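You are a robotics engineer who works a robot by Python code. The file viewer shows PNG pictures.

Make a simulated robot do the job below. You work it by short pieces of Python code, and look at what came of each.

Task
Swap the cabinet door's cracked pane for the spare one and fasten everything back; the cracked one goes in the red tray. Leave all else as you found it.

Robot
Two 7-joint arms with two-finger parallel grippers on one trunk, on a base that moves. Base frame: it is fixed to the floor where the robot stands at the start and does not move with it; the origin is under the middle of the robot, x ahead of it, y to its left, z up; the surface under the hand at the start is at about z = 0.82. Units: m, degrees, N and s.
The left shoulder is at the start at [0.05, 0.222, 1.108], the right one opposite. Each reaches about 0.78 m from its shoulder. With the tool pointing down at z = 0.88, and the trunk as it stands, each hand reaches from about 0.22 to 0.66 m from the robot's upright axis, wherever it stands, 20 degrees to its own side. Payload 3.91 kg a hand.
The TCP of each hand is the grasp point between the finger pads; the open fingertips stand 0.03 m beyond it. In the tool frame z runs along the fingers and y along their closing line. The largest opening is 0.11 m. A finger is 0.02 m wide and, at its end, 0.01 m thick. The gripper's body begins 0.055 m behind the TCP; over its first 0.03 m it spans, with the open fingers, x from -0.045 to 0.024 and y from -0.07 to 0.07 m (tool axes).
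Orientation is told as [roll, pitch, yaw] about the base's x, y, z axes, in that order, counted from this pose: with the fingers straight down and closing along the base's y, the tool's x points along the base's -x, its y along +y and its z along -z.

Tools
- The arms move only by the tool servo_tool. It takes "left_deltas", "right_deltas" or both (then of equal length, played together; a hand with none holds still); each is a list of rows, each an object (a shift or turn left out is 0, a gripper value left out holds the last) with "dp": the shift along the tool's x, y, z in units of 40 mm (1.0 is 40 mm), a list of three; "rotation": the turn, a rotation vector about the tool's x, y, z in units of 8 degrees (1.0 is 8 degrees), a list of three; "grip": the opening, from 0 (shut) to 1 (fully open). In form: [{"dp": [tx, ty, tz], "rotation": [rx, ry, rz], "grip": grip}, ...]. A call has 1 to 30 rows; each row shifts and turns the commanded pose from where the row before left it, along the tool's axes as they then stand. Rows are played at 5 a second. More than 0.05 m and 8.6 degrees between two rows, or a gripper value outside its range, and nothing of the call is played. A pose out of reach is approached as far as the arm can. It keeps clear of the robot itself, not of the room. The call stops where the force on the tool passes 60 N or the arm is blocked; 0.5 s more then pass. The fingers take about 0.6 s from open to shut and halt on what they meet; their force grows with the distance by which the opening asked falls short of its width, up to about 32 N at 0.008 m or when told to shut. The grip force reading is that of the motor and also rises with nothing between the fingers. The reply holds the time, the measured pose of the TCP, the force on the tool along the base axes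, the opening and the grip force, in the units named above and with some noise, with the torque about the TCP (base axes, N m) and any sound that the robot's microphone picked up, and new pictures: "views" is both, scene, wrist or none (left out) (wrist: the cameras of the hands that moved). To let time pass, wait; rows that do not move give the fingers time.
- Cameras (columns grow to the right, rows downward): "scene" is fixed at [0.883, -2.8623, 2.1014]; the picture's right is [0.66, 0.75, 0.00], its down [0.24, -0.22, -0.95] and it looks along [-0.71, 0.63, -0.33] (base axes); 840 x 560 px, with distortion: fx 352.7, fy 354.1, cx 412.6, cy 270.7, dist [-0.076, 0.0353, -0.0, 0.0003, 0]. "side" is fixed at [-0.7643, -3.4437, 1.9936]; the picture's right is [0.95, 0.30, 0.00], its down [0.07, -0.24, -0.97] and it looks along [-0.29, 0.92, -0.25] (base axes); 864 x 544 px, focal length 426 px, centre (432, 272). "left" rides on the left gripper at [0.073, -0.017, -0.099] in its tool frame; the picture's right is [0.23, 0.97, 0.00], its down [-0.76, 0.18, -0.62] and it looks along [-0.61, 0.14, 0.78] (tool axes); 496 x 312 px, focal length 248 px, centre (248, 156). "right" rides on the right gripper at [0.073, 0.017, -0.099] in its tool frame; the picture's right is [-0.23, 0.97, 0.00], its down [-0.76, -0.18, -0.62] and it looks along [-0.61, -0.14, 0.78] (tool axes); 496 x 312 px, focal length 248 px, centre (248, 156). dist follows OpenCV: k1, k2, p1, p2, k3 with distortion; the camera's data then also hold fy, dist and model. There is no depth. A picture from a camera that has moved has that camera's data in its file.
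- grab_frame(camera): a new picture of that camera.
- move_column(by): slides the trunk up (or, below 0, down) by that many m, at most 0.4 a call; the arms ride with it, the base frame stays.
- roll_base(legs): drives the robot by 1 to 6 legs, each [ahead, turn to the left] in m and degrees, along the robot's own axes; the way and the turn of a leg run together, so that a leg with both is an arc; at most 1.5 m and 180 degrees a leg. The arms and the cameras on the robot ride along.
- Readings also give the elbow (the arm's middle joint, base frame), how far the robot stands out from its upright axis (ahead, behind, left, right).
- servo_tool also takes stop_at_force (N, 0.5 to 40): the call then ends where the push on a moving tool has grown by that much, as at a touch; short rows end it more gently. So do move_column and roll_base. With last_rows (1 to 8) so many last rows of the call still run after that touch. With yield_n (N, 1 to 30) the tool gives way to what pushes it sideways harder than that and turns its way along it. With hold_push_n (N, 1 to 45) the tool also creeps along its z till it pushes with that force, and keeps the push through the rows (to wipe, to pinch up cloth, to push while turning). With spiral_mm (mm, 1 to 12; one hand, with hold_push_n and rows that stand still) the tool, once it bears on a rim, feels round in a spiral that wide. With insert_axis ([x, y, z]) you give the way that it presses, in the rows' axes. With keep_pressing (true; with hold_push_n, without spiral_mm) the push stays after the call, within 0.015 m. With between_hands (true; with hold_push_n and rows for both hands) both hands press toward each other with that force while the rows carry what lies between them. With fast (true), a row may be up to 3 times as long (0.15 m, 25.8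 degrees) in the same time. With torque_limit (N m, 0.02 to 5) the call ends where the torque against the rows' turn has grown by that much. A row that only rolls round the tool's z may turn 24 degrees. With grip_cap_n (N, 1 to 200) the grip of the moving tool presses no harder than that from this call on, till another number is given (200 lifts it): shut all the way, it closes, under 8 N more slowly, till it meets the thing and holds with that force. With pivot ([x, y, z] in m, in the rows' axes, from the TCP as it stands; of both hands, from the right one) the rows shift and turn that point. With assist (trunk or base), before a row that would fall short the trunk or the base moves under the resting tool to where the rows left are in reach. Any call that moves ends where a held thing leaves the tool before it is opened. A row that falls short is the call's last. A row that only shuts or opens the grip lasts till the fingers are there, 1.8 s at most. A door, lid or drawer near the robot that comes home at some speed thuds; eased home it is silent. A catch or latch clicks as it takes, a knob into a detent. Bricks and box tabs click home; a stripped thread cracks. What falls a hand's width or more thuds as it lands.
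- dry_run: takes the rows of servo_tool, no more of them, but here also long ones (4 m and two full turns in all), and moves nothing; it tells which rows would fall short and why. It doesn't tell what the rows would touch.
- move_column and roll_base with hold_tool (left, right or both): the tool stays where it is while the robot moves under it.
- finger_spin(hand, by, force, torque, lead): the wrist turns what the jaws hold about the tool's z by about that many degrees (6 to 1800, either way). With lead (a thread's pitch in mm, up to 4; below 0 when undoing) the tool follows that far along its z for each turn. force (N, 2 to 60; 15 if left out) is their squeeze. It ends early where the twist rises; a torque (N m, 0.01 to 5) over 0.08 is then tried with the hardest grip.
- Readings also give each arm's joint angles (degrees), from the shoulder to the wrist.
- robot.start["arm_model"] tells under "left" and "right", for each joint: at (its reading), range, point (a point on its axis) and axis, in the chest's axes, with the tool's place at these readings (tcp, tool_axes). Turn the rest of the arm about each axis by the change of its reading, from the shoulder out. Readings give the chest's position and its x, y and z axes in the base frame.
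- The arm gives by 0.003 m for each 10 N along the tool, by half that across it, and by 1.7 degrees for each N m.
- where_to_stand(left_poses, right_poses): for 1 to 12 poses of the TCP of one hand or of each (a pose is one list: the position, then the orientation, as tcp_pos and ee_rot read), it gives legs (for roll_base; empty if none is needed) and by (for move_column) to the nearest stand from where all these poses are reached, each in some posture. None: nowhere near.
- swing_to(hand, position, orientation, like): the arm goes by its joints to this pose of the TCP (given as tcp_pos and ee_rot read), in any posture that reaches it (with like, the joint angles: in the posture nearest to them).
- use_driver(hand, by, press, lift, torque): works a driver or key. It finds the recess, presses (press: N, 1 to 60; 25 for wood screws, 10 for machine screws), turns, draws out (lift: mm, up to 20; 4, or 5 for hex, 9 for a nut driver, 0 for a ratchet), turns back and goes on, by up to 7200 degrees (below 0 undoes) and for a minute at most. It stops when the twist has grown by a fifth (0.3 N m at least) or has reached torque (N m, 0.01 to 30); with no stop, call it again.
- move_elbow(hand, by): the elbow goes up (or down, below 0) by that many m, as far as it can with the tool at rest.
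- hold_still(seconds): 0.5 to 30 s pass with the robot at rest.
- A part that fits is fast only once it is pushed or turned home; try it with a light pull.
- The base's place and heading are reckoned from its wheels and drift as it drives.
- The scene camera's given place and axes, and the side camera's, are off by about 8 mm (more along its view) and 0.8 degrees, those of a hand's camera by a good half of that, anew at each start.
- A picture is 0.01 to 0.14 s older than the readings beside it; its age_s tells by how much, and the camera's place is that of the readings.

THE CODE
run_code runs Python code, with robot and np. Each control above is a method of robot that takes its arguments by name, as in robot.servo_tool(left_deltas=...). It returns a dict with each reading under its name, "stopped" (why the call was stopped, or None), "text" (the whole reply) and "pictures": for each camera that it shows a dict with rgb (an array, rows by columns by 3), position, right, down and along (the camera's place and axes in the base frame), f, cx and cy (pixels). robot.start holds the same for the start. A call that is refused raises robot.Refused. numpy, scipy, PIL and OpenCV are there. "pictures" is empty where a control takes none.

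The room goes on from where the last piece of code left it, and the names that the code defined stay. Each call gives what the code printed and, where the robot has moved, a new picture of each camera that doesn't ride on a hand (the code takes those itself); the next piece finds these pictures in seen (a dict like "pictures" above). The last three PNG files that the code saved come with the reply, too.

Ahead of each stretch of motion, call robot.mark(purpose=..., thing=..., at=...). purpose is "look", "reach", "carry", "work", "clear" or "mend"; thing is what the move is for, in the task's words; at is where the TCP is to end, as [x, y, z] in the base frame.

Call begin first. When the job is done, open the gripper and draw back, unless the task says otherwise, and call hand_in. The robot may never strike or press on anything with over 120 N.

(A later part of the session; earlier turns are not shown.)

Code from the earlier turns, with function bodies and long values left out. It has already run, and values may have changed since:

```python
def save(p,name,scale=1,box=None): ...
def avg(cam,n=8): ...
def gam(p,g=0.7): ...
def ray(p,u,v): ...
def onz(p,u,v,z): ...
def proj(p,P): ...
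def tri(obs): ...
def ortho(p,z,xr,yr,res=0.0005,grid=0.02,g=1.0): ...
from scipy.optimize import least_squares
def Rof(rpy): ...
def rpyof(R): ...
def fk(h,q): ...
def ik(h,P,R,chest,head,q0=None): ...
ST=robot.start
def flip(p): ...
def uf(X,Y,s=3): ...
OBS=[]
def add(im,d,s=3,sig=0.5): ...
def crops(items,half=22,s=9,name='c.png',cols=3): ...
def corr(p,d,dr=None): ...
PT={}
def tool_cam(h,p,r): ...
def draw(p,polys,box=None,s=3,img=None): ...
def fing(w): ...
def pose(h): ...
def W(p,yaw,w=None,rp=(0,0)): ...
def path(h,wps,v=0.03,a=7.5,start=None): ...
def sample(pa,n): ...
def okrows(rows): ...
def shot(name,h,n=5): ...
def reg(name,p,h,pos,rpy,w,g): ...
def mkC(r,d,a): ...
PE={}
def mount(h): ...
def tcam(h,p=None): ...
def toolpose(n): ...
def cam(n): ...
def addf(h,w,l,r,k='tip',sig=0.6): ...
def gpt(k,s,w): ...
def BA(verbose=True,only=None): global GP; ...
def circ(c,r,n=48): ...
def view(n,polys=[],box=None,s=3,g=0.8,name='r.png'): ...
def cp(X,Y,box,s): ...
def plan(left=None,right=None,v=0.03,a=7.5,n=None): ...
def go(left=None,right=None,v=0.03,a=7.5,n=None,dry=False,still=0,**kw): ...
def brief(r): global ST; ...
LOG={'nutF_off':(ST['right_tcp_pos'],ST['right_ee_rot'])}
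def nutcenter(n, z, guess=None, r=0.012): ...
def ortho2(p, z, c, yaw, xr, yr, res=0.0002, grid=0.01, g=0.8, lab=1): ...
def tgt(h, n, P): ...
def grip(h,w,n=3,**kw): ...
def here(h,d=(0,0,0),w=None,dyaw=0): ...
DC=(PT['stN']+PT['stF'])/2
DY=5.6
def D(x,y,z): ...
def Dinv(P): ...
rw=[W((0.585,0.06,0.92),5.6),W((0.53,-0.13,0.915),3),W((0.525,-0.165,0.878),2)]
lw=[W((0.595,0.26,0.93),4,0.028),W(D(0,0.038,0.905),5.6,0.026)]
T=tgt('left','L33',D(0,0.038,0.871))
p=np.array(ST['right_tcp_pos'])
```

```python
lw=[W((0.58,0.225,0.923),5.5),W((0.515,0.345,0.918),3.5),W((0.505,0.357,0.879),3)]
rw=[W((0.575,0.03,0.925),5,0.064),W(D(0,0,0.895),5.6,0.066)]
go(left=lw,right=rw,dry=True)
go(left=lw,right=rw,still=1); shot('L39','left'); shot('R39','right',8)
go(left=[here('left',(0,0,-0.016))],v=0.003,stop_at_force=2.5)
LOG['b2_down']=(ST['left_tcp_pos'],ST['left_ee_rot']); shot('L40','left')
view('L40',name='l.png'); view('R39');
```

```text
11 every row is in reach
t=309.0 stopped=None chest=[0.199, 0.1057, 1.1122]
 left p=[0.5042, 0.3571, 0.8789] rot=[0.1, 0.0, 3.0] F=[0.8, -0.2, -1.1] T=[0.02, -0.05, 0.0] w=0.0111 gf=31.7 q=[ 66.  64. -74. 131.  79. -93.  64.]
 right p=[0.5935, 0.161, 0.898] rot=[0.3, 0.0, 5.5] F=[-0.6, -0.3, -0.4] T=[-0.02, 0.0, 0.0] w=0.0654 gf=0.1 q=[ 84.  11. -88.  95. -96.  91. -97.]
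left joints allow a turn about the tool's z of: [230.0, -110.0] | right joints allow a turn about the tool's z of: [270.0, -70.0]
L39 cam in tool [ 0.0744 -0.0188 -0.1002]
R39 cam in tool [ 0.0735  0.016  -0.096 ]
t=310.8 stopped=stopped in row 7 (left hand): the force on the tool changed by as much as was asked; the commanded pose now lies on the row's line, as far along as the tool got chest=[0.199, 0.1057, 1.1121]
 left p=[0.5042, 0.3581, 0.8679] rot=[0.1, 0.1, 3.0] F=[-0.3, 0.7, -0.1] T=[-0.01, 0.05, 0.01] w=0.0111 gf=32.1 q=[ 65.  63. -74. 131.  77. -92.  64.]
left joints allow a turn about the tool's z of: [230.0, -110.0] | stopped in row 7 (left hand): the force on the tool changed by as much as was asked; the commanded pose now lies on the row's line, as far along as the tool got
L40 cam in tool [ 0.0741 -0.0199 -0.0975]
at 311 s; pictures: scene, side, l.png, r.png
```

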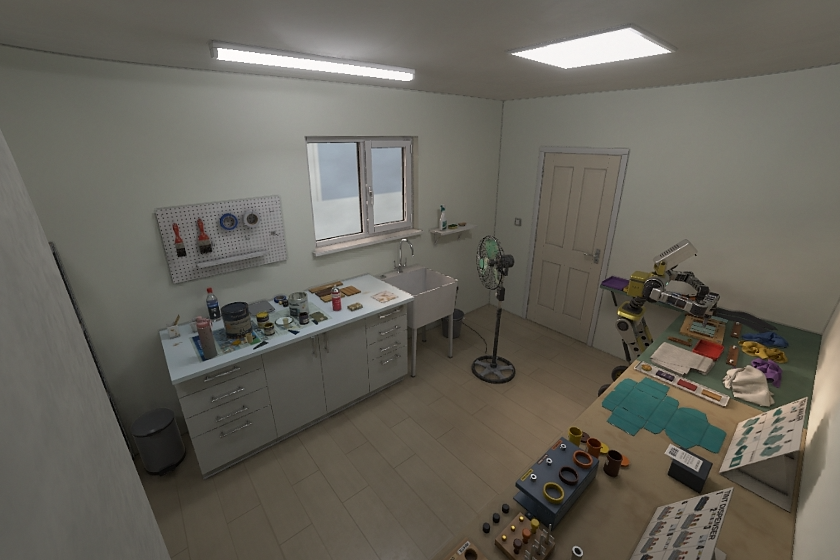

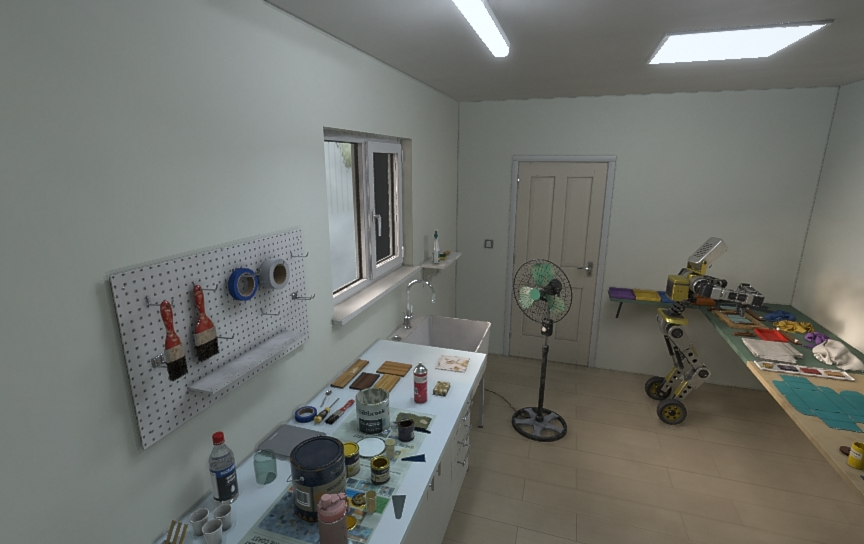

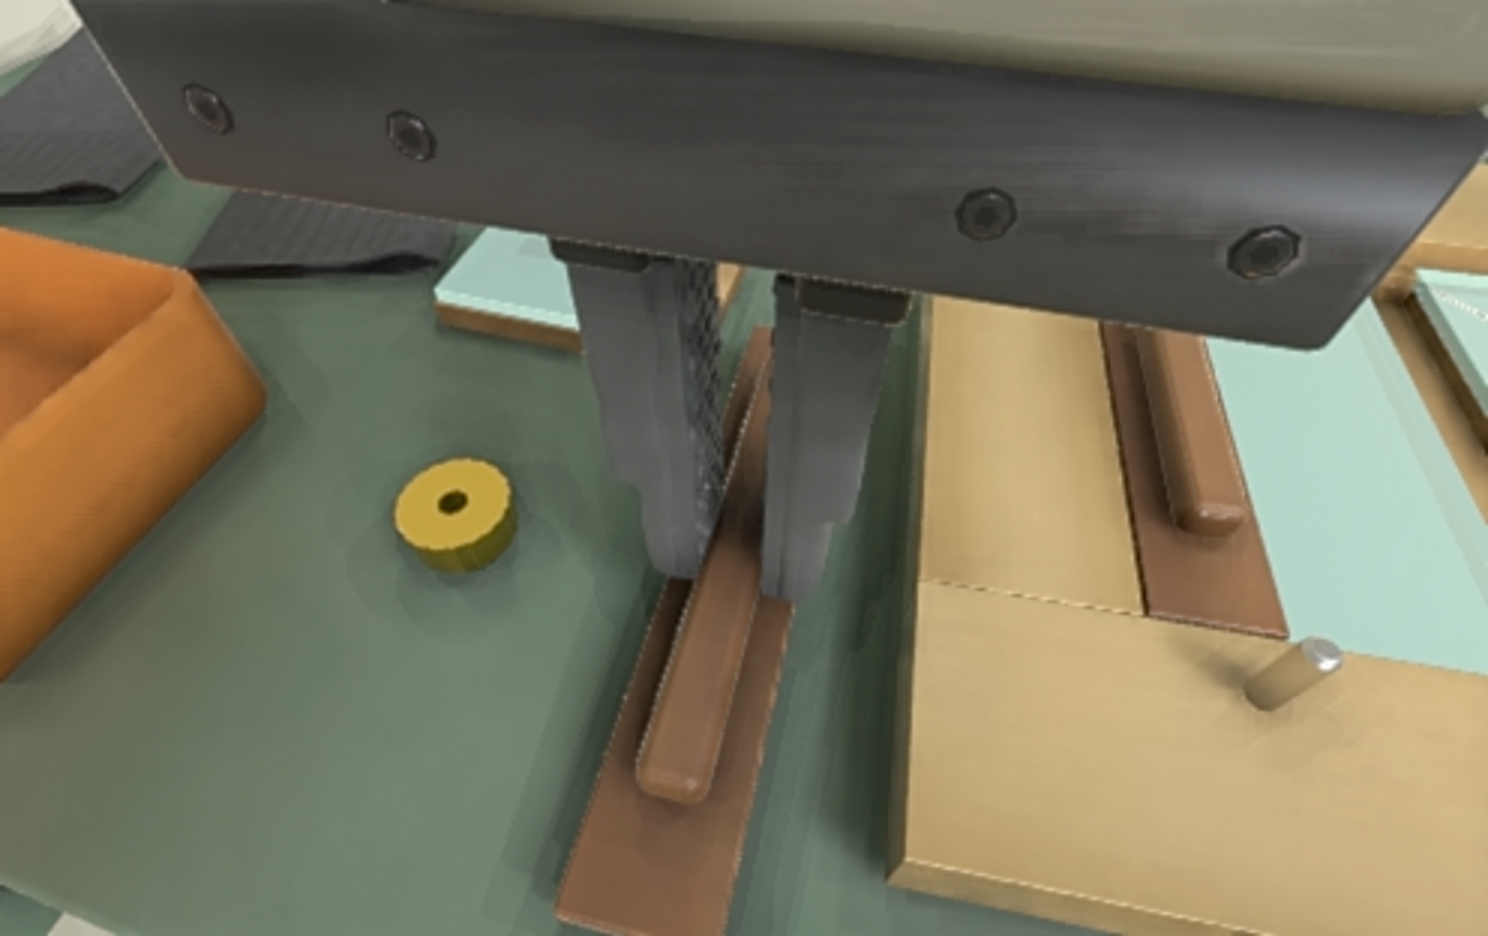

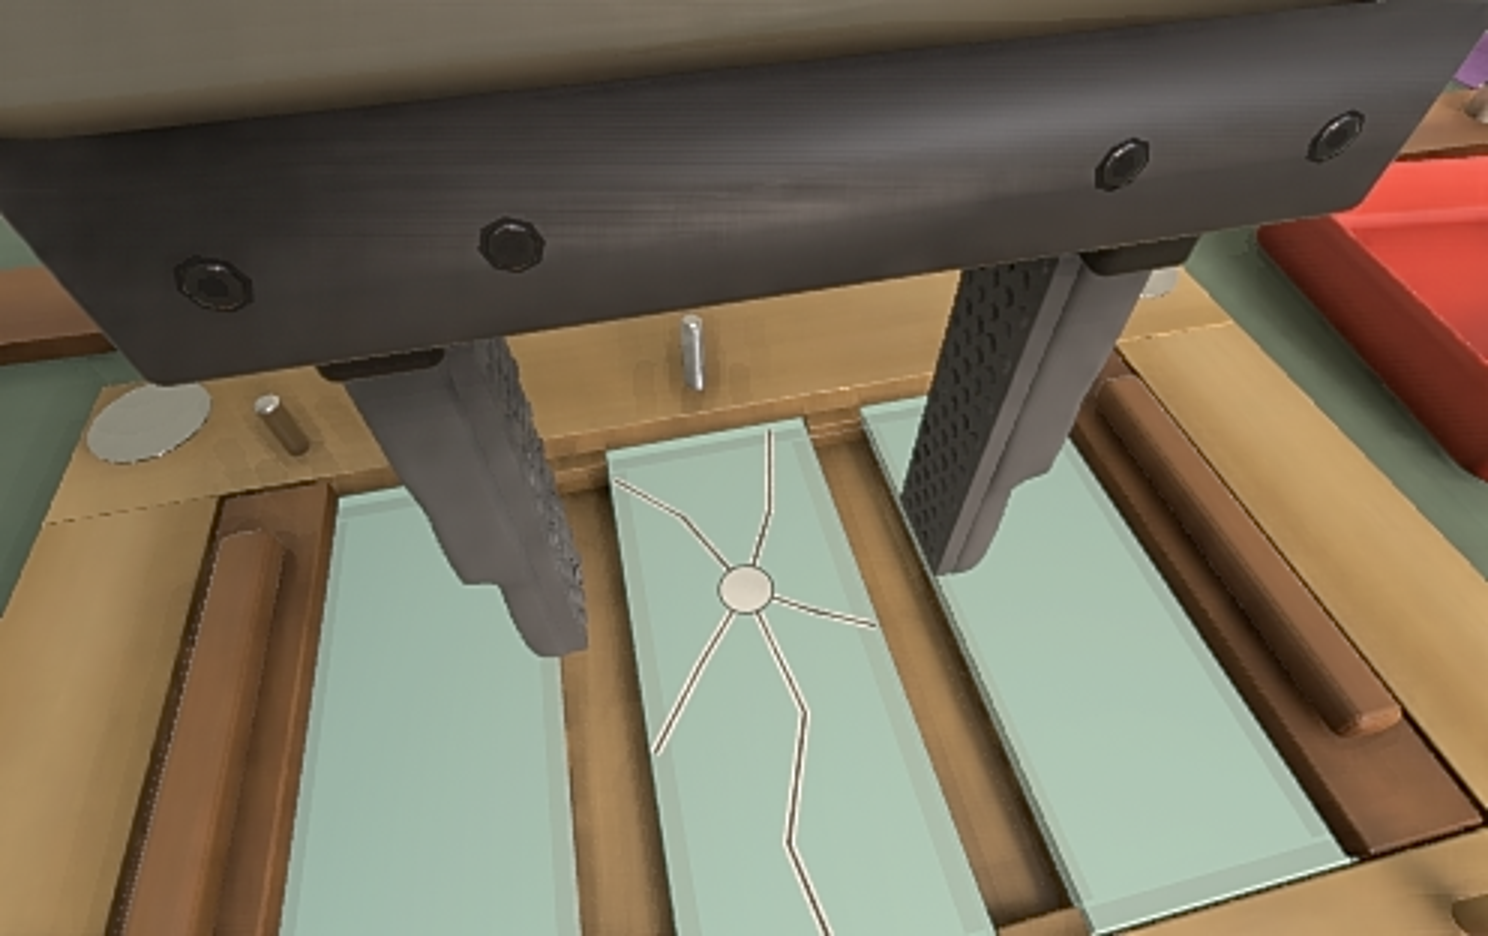

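```python
robot.mark(purpose='clear',thing='glazing bead left of the cracked pane',at=[0.625,0.427,0.90])
grip('left',0.022,n=1); shot('L41','left')
PT['pFR']=D(0.082,-0.110,0.8572); PT['pNL']=D(-0.082,0.110,0.8572); PT['pNR']=D(-0.082,-0.110,0.8572); PT.pop('iNR')
def loc(n,d,s=3,box=None):
    ks=list(d); uv=np.array([uf(*d[k],s) if box is None else cp(*d[k],box,s) for k in ks]); X=np.array([PT[k] for k in ks])
    def f(x):
        PE[n]=x; return np.r_[((proj(cam(n),X)-uv)/0.4).ravel(),x/[.001,.001,.001,.0015,.0015,.0015]]
    r=least_squares(f,np.zeros(6),x_scale=1e-3,loss='soft_l1',f_scale=2); e=f(r.x)[:-6].reshape(-1,2)*.4
    t,R=toolpose(n); print(n,'dev mm',np.round(r.x[:3]*1e3,1),'deg',np.round(np.degrees(r.x[3:]),2),'door',Dinv(t),'rpy',np.round(rpyof(R),2),{k:np.round(x,1).tolist() for k,x in zip(ks,e)})
loc('R39',dict(crack=(746,589),c1=(806,714),c2=(789,843),c3=(681,515),stF=(692,320),pFL=(266,404),jFR=(1231,321),jFL=(44,525),dFL=(103,388),b1FR=(330,484)))
save(ortho2(cam('R39'),0.8315,DC,DY,(-0.08,0.09),(-0.11,0.11),0.00017,0.01),'r.png')
```

```text
t=311.6 stopped=None chest=[0.199, 0.1057, 1.1122]
 left p=[0.5043, 0.3581, 0.8679] rot=[0.1, 0.1, 3.0] F=[-0.3, -0.6, 0.0] T=[0.03, 0.0, -0.04] w=0.0217 gf=0.1 q=[ 65.  63. -74. 131.  77. -92.  64.]
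left joints allow a turn about the tool's z of: [230.0, -110.0]
L41 cam in tool [ 0.0742 -0.0198 -0.0974]
R39 dev mm [-0.7 -0.6 -0.7] deg [-0.22  0.02 -0.09] door [  1.    1.5 897.3] rpy [0.09 0.04 5.41] {'crack': [0.2, 0.0], 'c1': [0.3, 0.2], 'c2': [-0.0, -0.1], 'c3': [-0.5, -0.7], 'stF': [0.3, 0.0], 'pFL': [0.0, 0.3], 'jFR': [-0.5, 0.1], 'jFL': [-0.2, -0.7], 'dFL': [-0.7, -0.2], 'b1FR': [0.8, 0.7]}
at 312 s; pictures: scene, side, r.png
```

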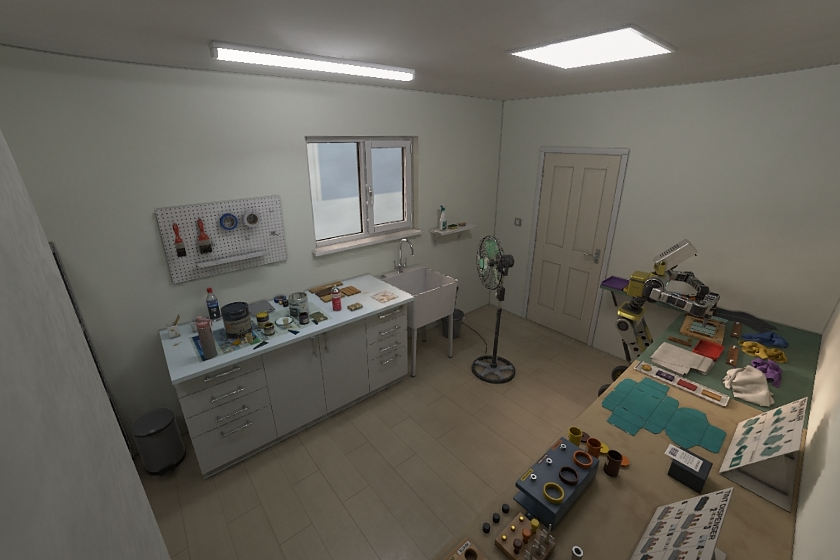

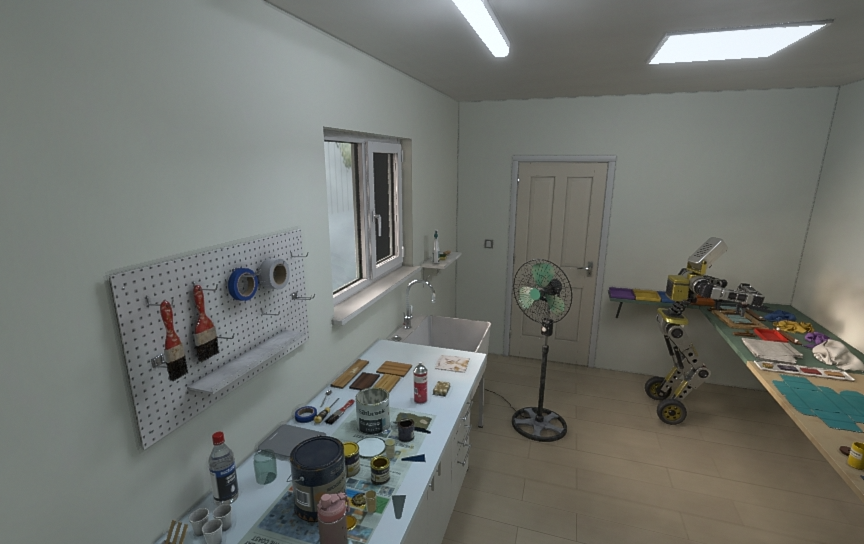

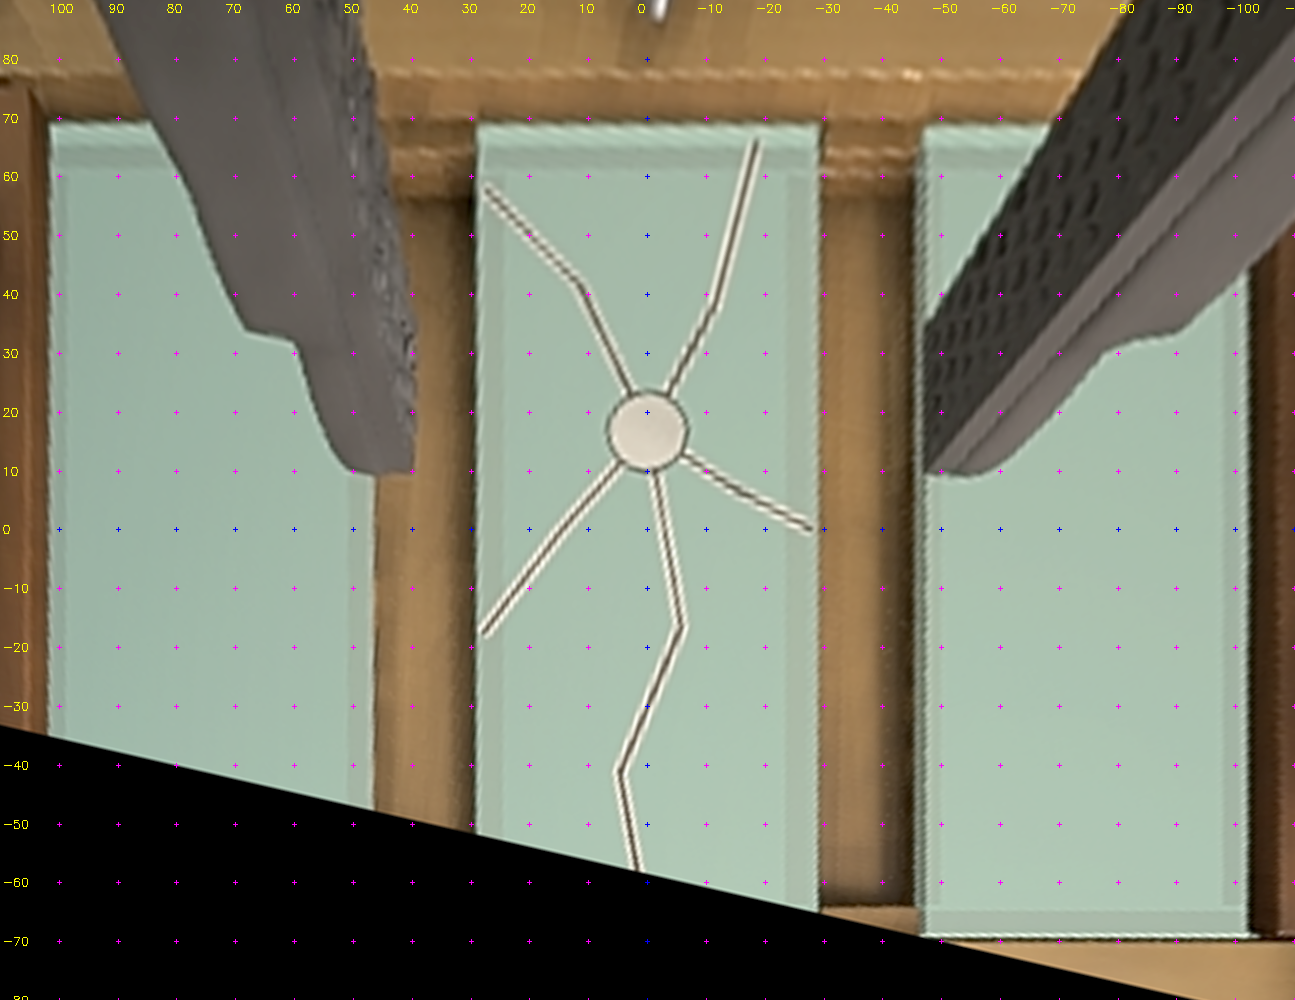

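```python
robot.mark(purpose='reach',thing='cracked pane',at=D(0,0,0.8565).tolist())
T=tgt('right','R39',D(0,0,0.866)); p=np.array(ST['left_tcp_pos'])
go(left=[W(p+[0,0,0.03],3,0.024),W((0.57,0.40,0.918),1.5,0.06),W((0.6245,0.427,0.903),0.5,0.072)],right=[W(T,5.7)],still=1)
shot('R42','right'); shot('L42','left',8)
go(right=[here('right',(0,0,-0.0095))],v=0.004,stop_at_force=4)
shot('R43','right',8); view('R43'); view('L42',name='l.png');
```

```text
t=313.8 stopped=None chest=[0.1991, 0.1057, 1.1122]
 left p=[0.6257, 0.4263, 0.902] rot=[-0.1, -0.2, 0.7] F=[-0.4, 0.3, 1.0] T=[0.01, -0.02, 0.01] w=0.0714 gf=0.1 q=[ 72.  56. -69. 100.  81. -97.  37.]
 right p=[0.592, 0.1595, 0.8652] rot=[0.3, 0.0, 5.5] F=[0.6, -0.2, 0.4] T=[-0.02, 0.0, 0.04] w=0.0654 gf=0.0 q=[ 81.  12. -90.  95. -99.  88. -98.]
left joints allow a turn about the tool's z of: [210.0, -130.0] | right joints allow a turn about the tool's z of: [280.0, -70.0]
R42 cam in tool [ 0.0718  0.0157 -0.0977]
L42 cam in tool [ 0.0736 -0.0192 -0.1018]
t=315.0 stopped=None chest=[0.199, 0.1057, 1.1122]
 right p=[0.5918, 0.1596, 0.8555] rot=[0.3, 0.0, 5.5] F=[-0.1, 0.3, 0.2] T=[0.01, 0.02, -0.02] w=0.0654 gf=0.1 q=[  80.   12.  -91.   94. -100.   88.  -98.]
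right joints allow a turn about the tool's z of: [280.0, -70.0]
R43 cam in tool [ 0.0733  0.015  -0.0986]
at 315 s; pictures: scene, side, r.png, l.png
```

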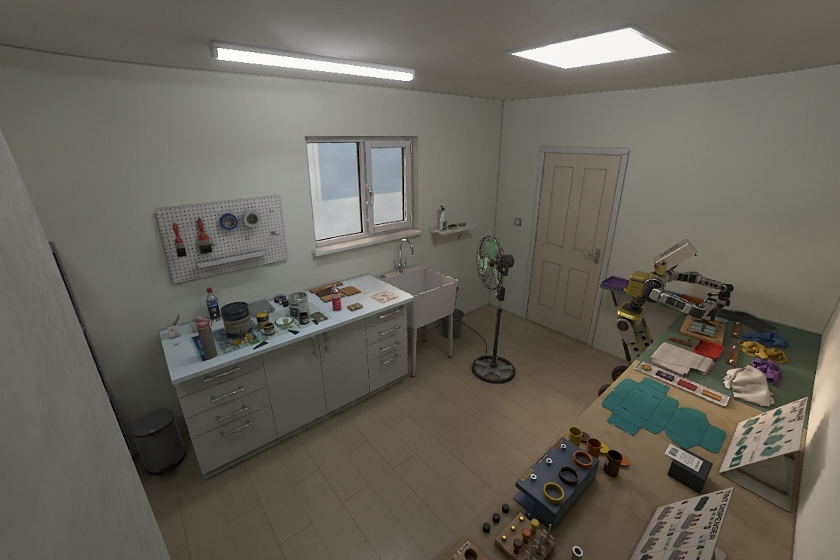

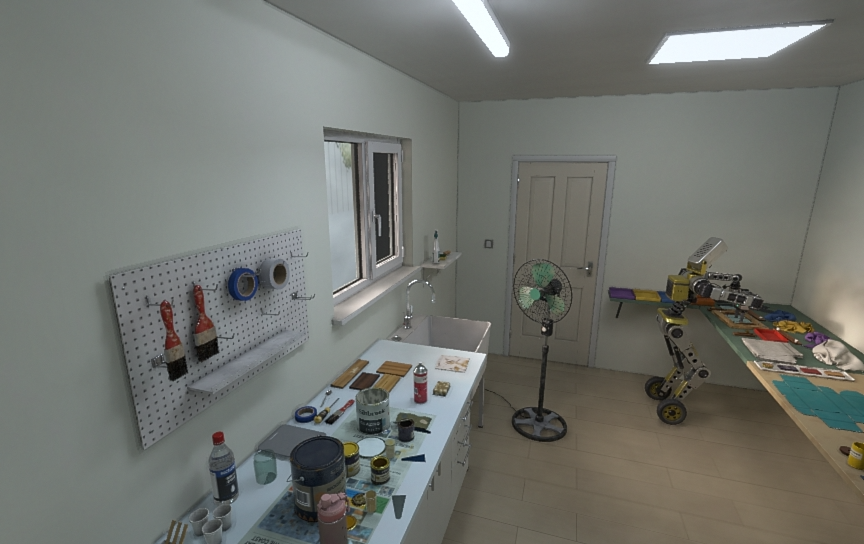

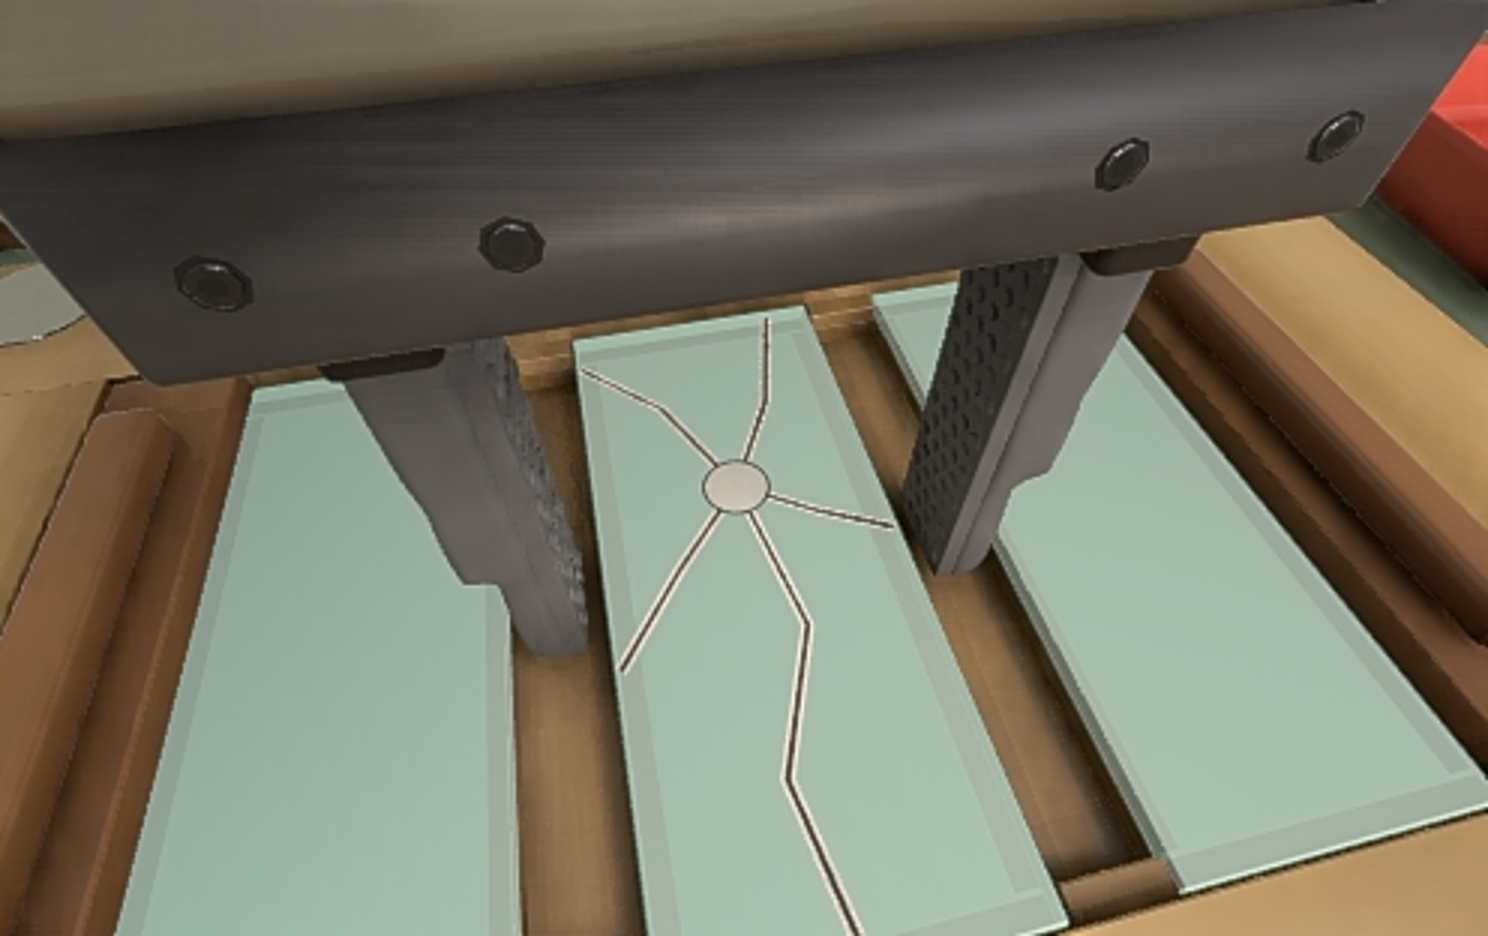

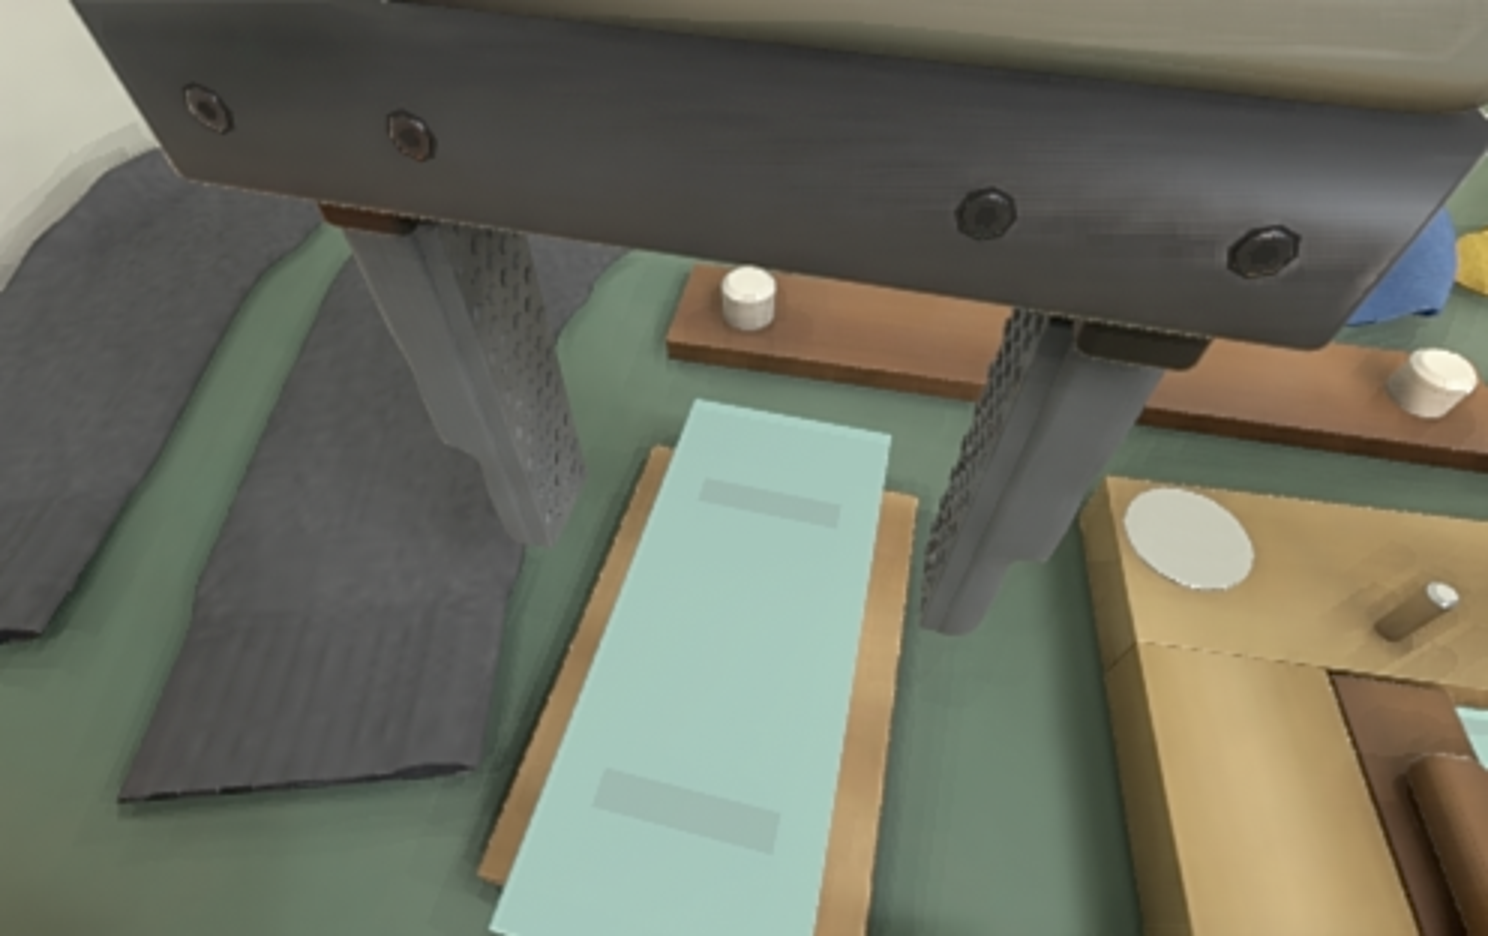

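```python
PT['cFL']=onz(cam('R39'),*uf(607,452),0.8315); PT['cFR']=onz(cam('R39'),*uf(803,420),0.8315); PT['n3NL']=onz(cam('R39'),*uf(1095,934),0.8315)
loc('R43',dict(crack=(735,486),c1=(809,626),c2=(788,778),c3=(661,408),cFL=(573,341),cFR=(805,307),n3NL=(1183,891)))
grip('right',0.0,n=3,grip_cap_n=14); shot('R44','right',8); LOG['cr_grasp']=(ST['right_tcp_pos'],ST['right_ee_rot'])
if np.linalg.norm(ST['right_contact_force'])<5:
    robot.mark(purpose='carry',thing='cracked pane',at=[0.684,-0.157,0.855])
    go(right=[here('right',(0,0,0.022))],v=0.004,stop_at_force=5,still=1)
shot('R45','right',8); view('R45');
```

```text
R43 dev mm [-0.1 -1.3  0.4] deg [-0.03  0.05 -0.01] door [ -0.2  -0.4 855.9] rpy [0.28 0.05 5.49] {'crack': [-0.0, -0.0], 'c1': [0.5, 0.3], 'c2': [0.3, -0.0], 'c3': [-0.1, -0.3], 'cFL': [-0.4, 0.0], 'cFR': [0.1, -0.1], 'n3NL': [-0.5, 0.1]}
t=316.6 stopped=None chest=[0.199, 0.1057, 1.1122]
 right p=[0.5921, 0.1589, 0.8568] rot=[0.1, 0.2, 5.5] F=[0.2, -0.5, 0.3] T=[-0.03, 0.04, -0.02] w=0.0579 gf=13.5 q=[  80.   12.  -91.   94. -100.   88.  -98.]
right joints allow a turn about the tool's z of: [280.0, -70.0]
R44 cam in tool [ 0.0724  0.0152 -0.0974]
t=317.7 stopped=stopped in row 3 (right hand): the force on the tool changed by as much as was asked; the commanded pose now lies on the row's line, as far along as the tool got chest=[0.1992, 0.1056, 1.1123]
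right joints allow a turn about the tool's z of: [280.0, -70.0] | stopped in row 3 (right hand): the force on the tool changed by as much as was asked; the commanded pose now lies on the row's line, as far along as the tool got
R45 cam in tool [ 0.0725  0.0151 -0.0975]
at 318 s; pictures: scene, side, r.png
```

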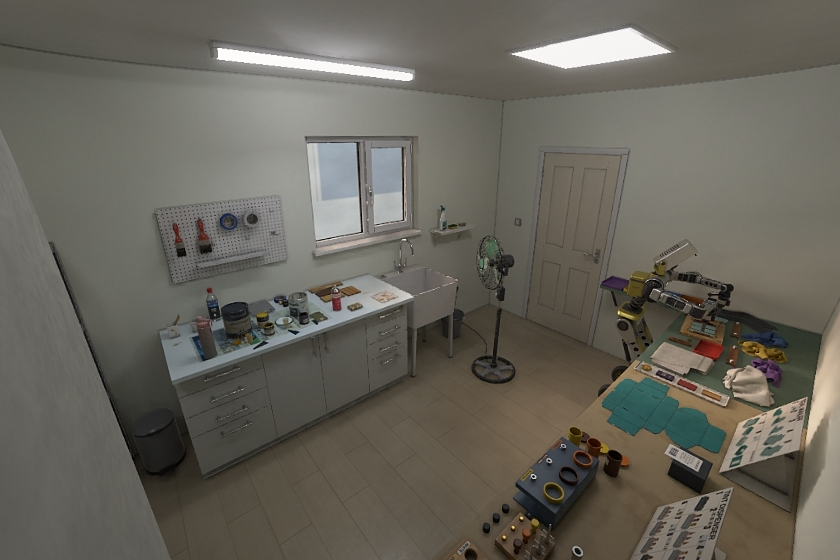

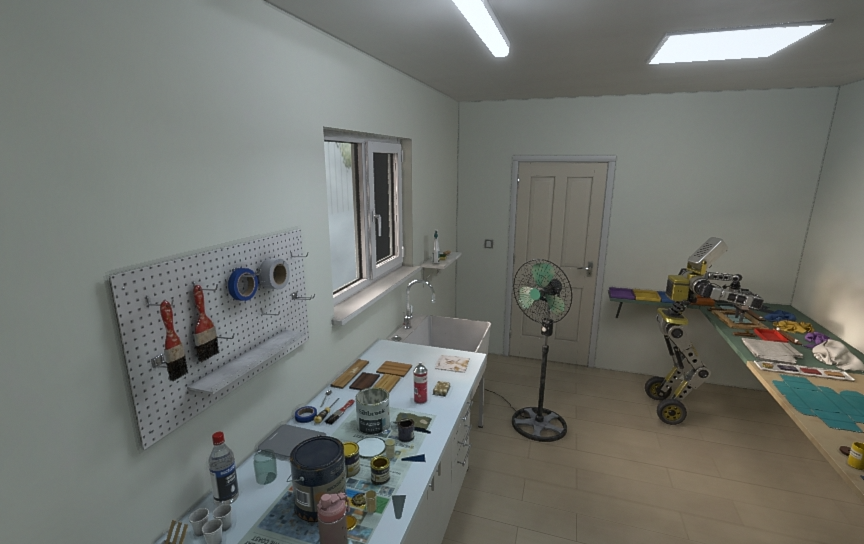

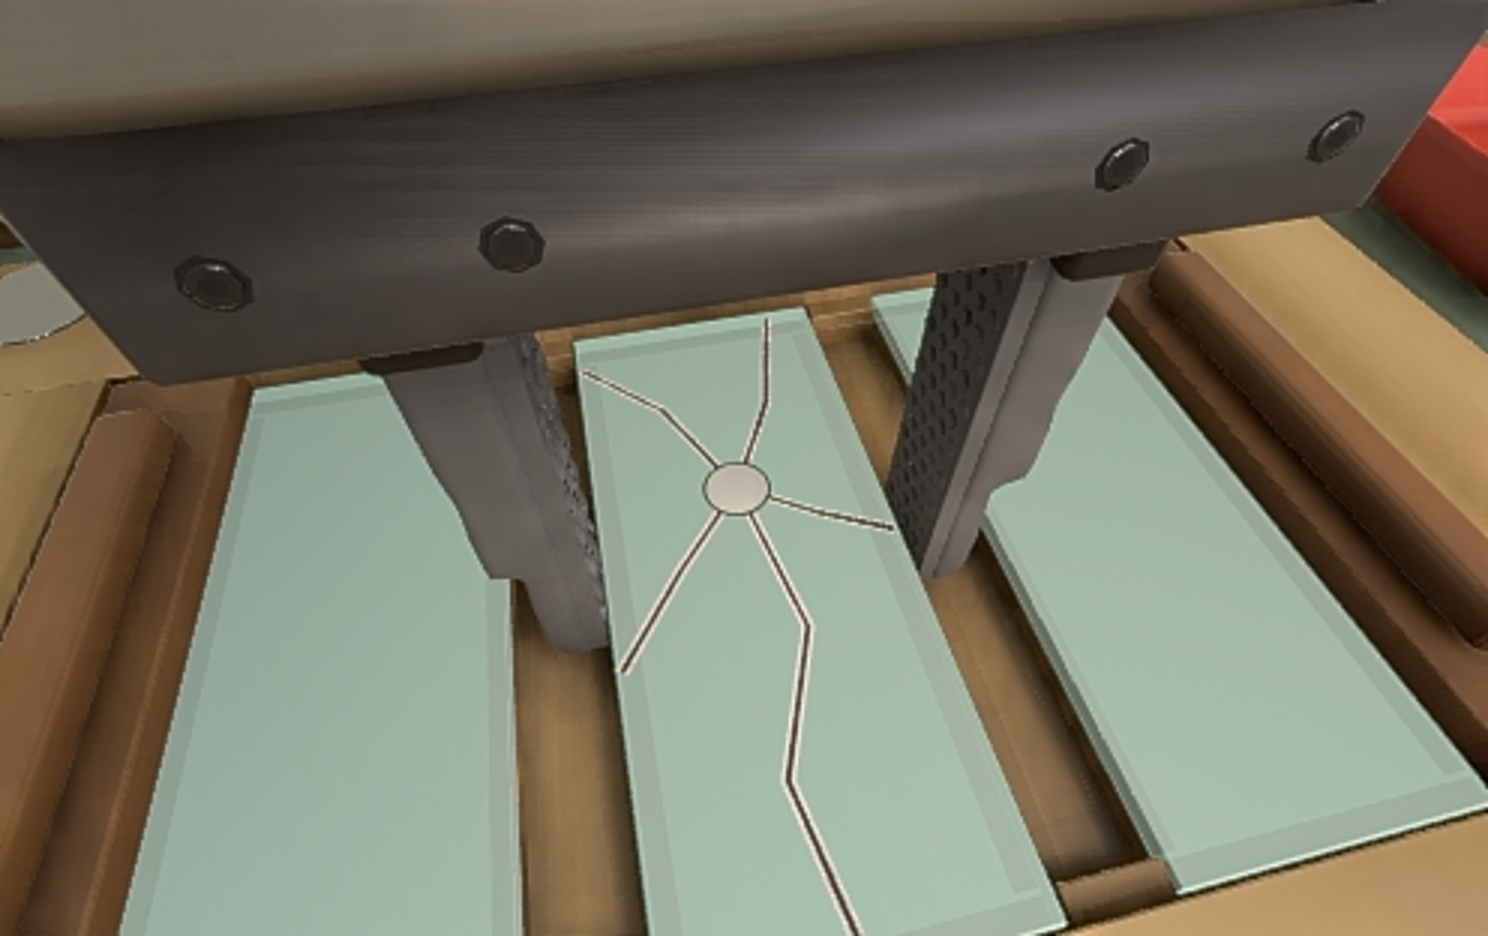

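```python
print(ST['text'])
shot('R45','right',24)
view('R45',box=(300,150,420,312),s=8,g=0.6,name='a.png')
view('L40',box=(420,70,496,190),s=10,g=0.7,name='c.png');
```

```text
time: 317.7
left_tcp_pos: [0.6259, 0.4261, 0.9022]
left_ee_rot: [-0.1, -0.2, 0.7]
left_contact_force: [0.0, 0.5, 0.2]
left_torque: [0.0, -0.02, 0.04]
left_gripper_width: 0.0714
left_grasp_force: 0.0
left_joint angles: [71.6, 56.3, -69.4, 100.0, 81.0, -96.6, 37.4]
left_elbow: [0.3881, 0.5832, 1.0635]
right_tcp_pos: [0.5924, 0.1585, 0.8566]
right_ee_rot: [0.1, 0.2, 5.4]
right_contact_force: [1.2, -0.4, 1.3]
right_torque: [-0.01, 0.0, -0.02]
right_gripper_width: 0.0579
right_grasp_force: 13.1
right_joint angles: [80.1, 11.5, -91.0, 94.0, -99.7, 87.7, -98.0]
right_elbow: [0.5572, -0.1296, 1.0613]
right joints allow a turn about the tool's z of: [280.0, -70.0]
trunk travel left (down, up): [-0.354, 0.128]
robot x, y, heading: [0.1977, 0.1051, 4.5]
stands out: [0.5, 0.293, 0.529, 0.312]
chest position: [0.1992, 0.1056, 1.1123]
chest axes: [[0.9968, 0.0803, -0.0002], [-0.0803, 0.9968, 0.0001], [0.0002, -0.0001, 1.0]]
stopped in row 3 (right hand): the force on the tool changed by as much as was asked; the commanded pose now lies on the row's line, as far along as the tool got
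R45 cam in tool [ 0.0725  0.0151 -0.0975]
at 318 s; pictures: a.png, c.png
```

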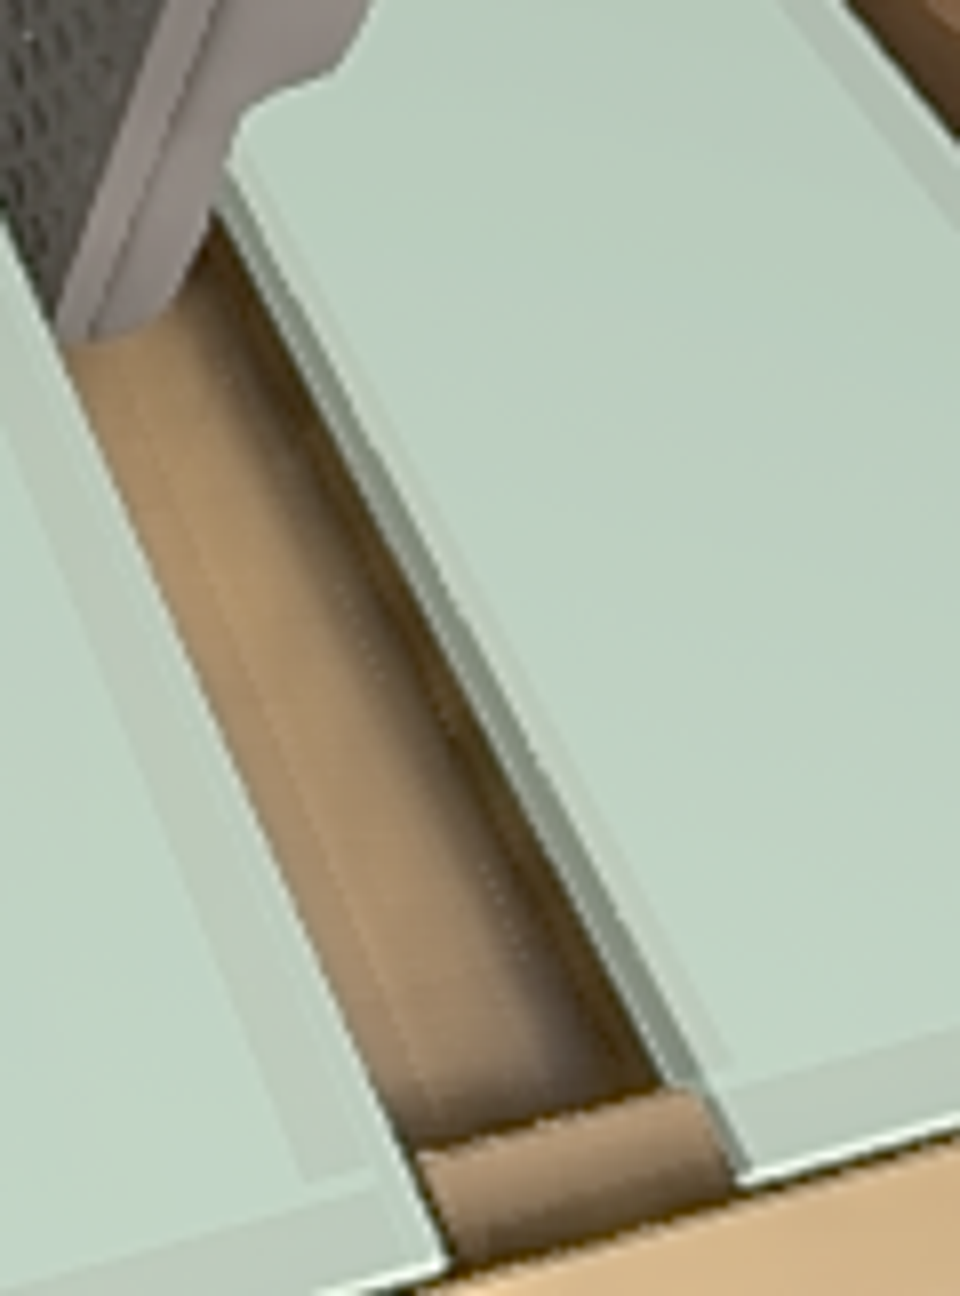

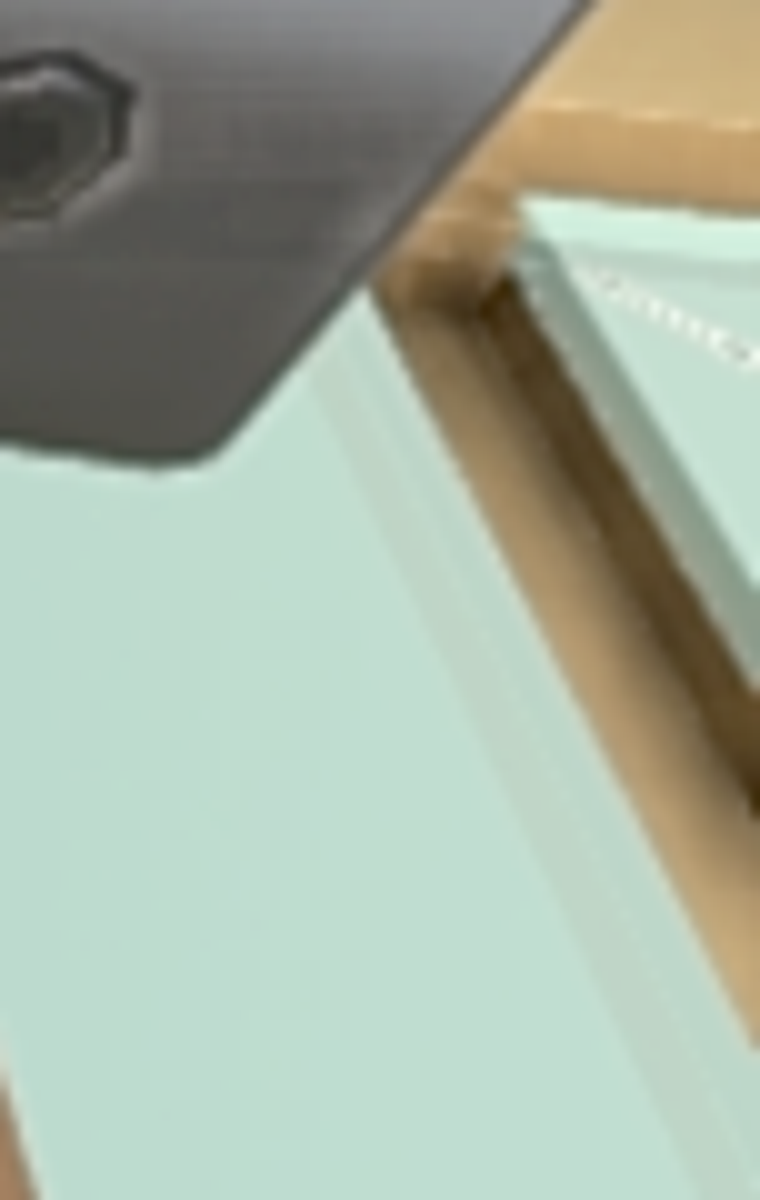

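```python
go(right=[here('right',(0,0,0.012))],v=0.002,stop_at_force=14,still=2)
print(ST['right_tcp_pos'],ST['right_contact_force'],ST['right_gripper_width'])
shot('R46','right',8); view('R46');
```

```text
t=319.9 stopped=None chest=[0.2005, 0.1064, 1.1123]
 right p=[0.5921, 0.1583, 0.868] rot=[0.1, 0.3, 5.5] F=[-0.1, 0.9, -9.4] T=[0.02, -0.02, 0.06] w=0.0579 gf=13.4 q=[ 81.  12. -90.  95. -98.  89. -98.]
right joints allow a turn about the tool's z of: [280.0, -70.0]
[0.5921, 0.1583, 0.868] [-0.1, 0.9, -9.4] 0.0579
R46 cam in tool [ 0.0724  0.0171 -0.0966]
at 320 s; pictures: scene, side, r.png
```

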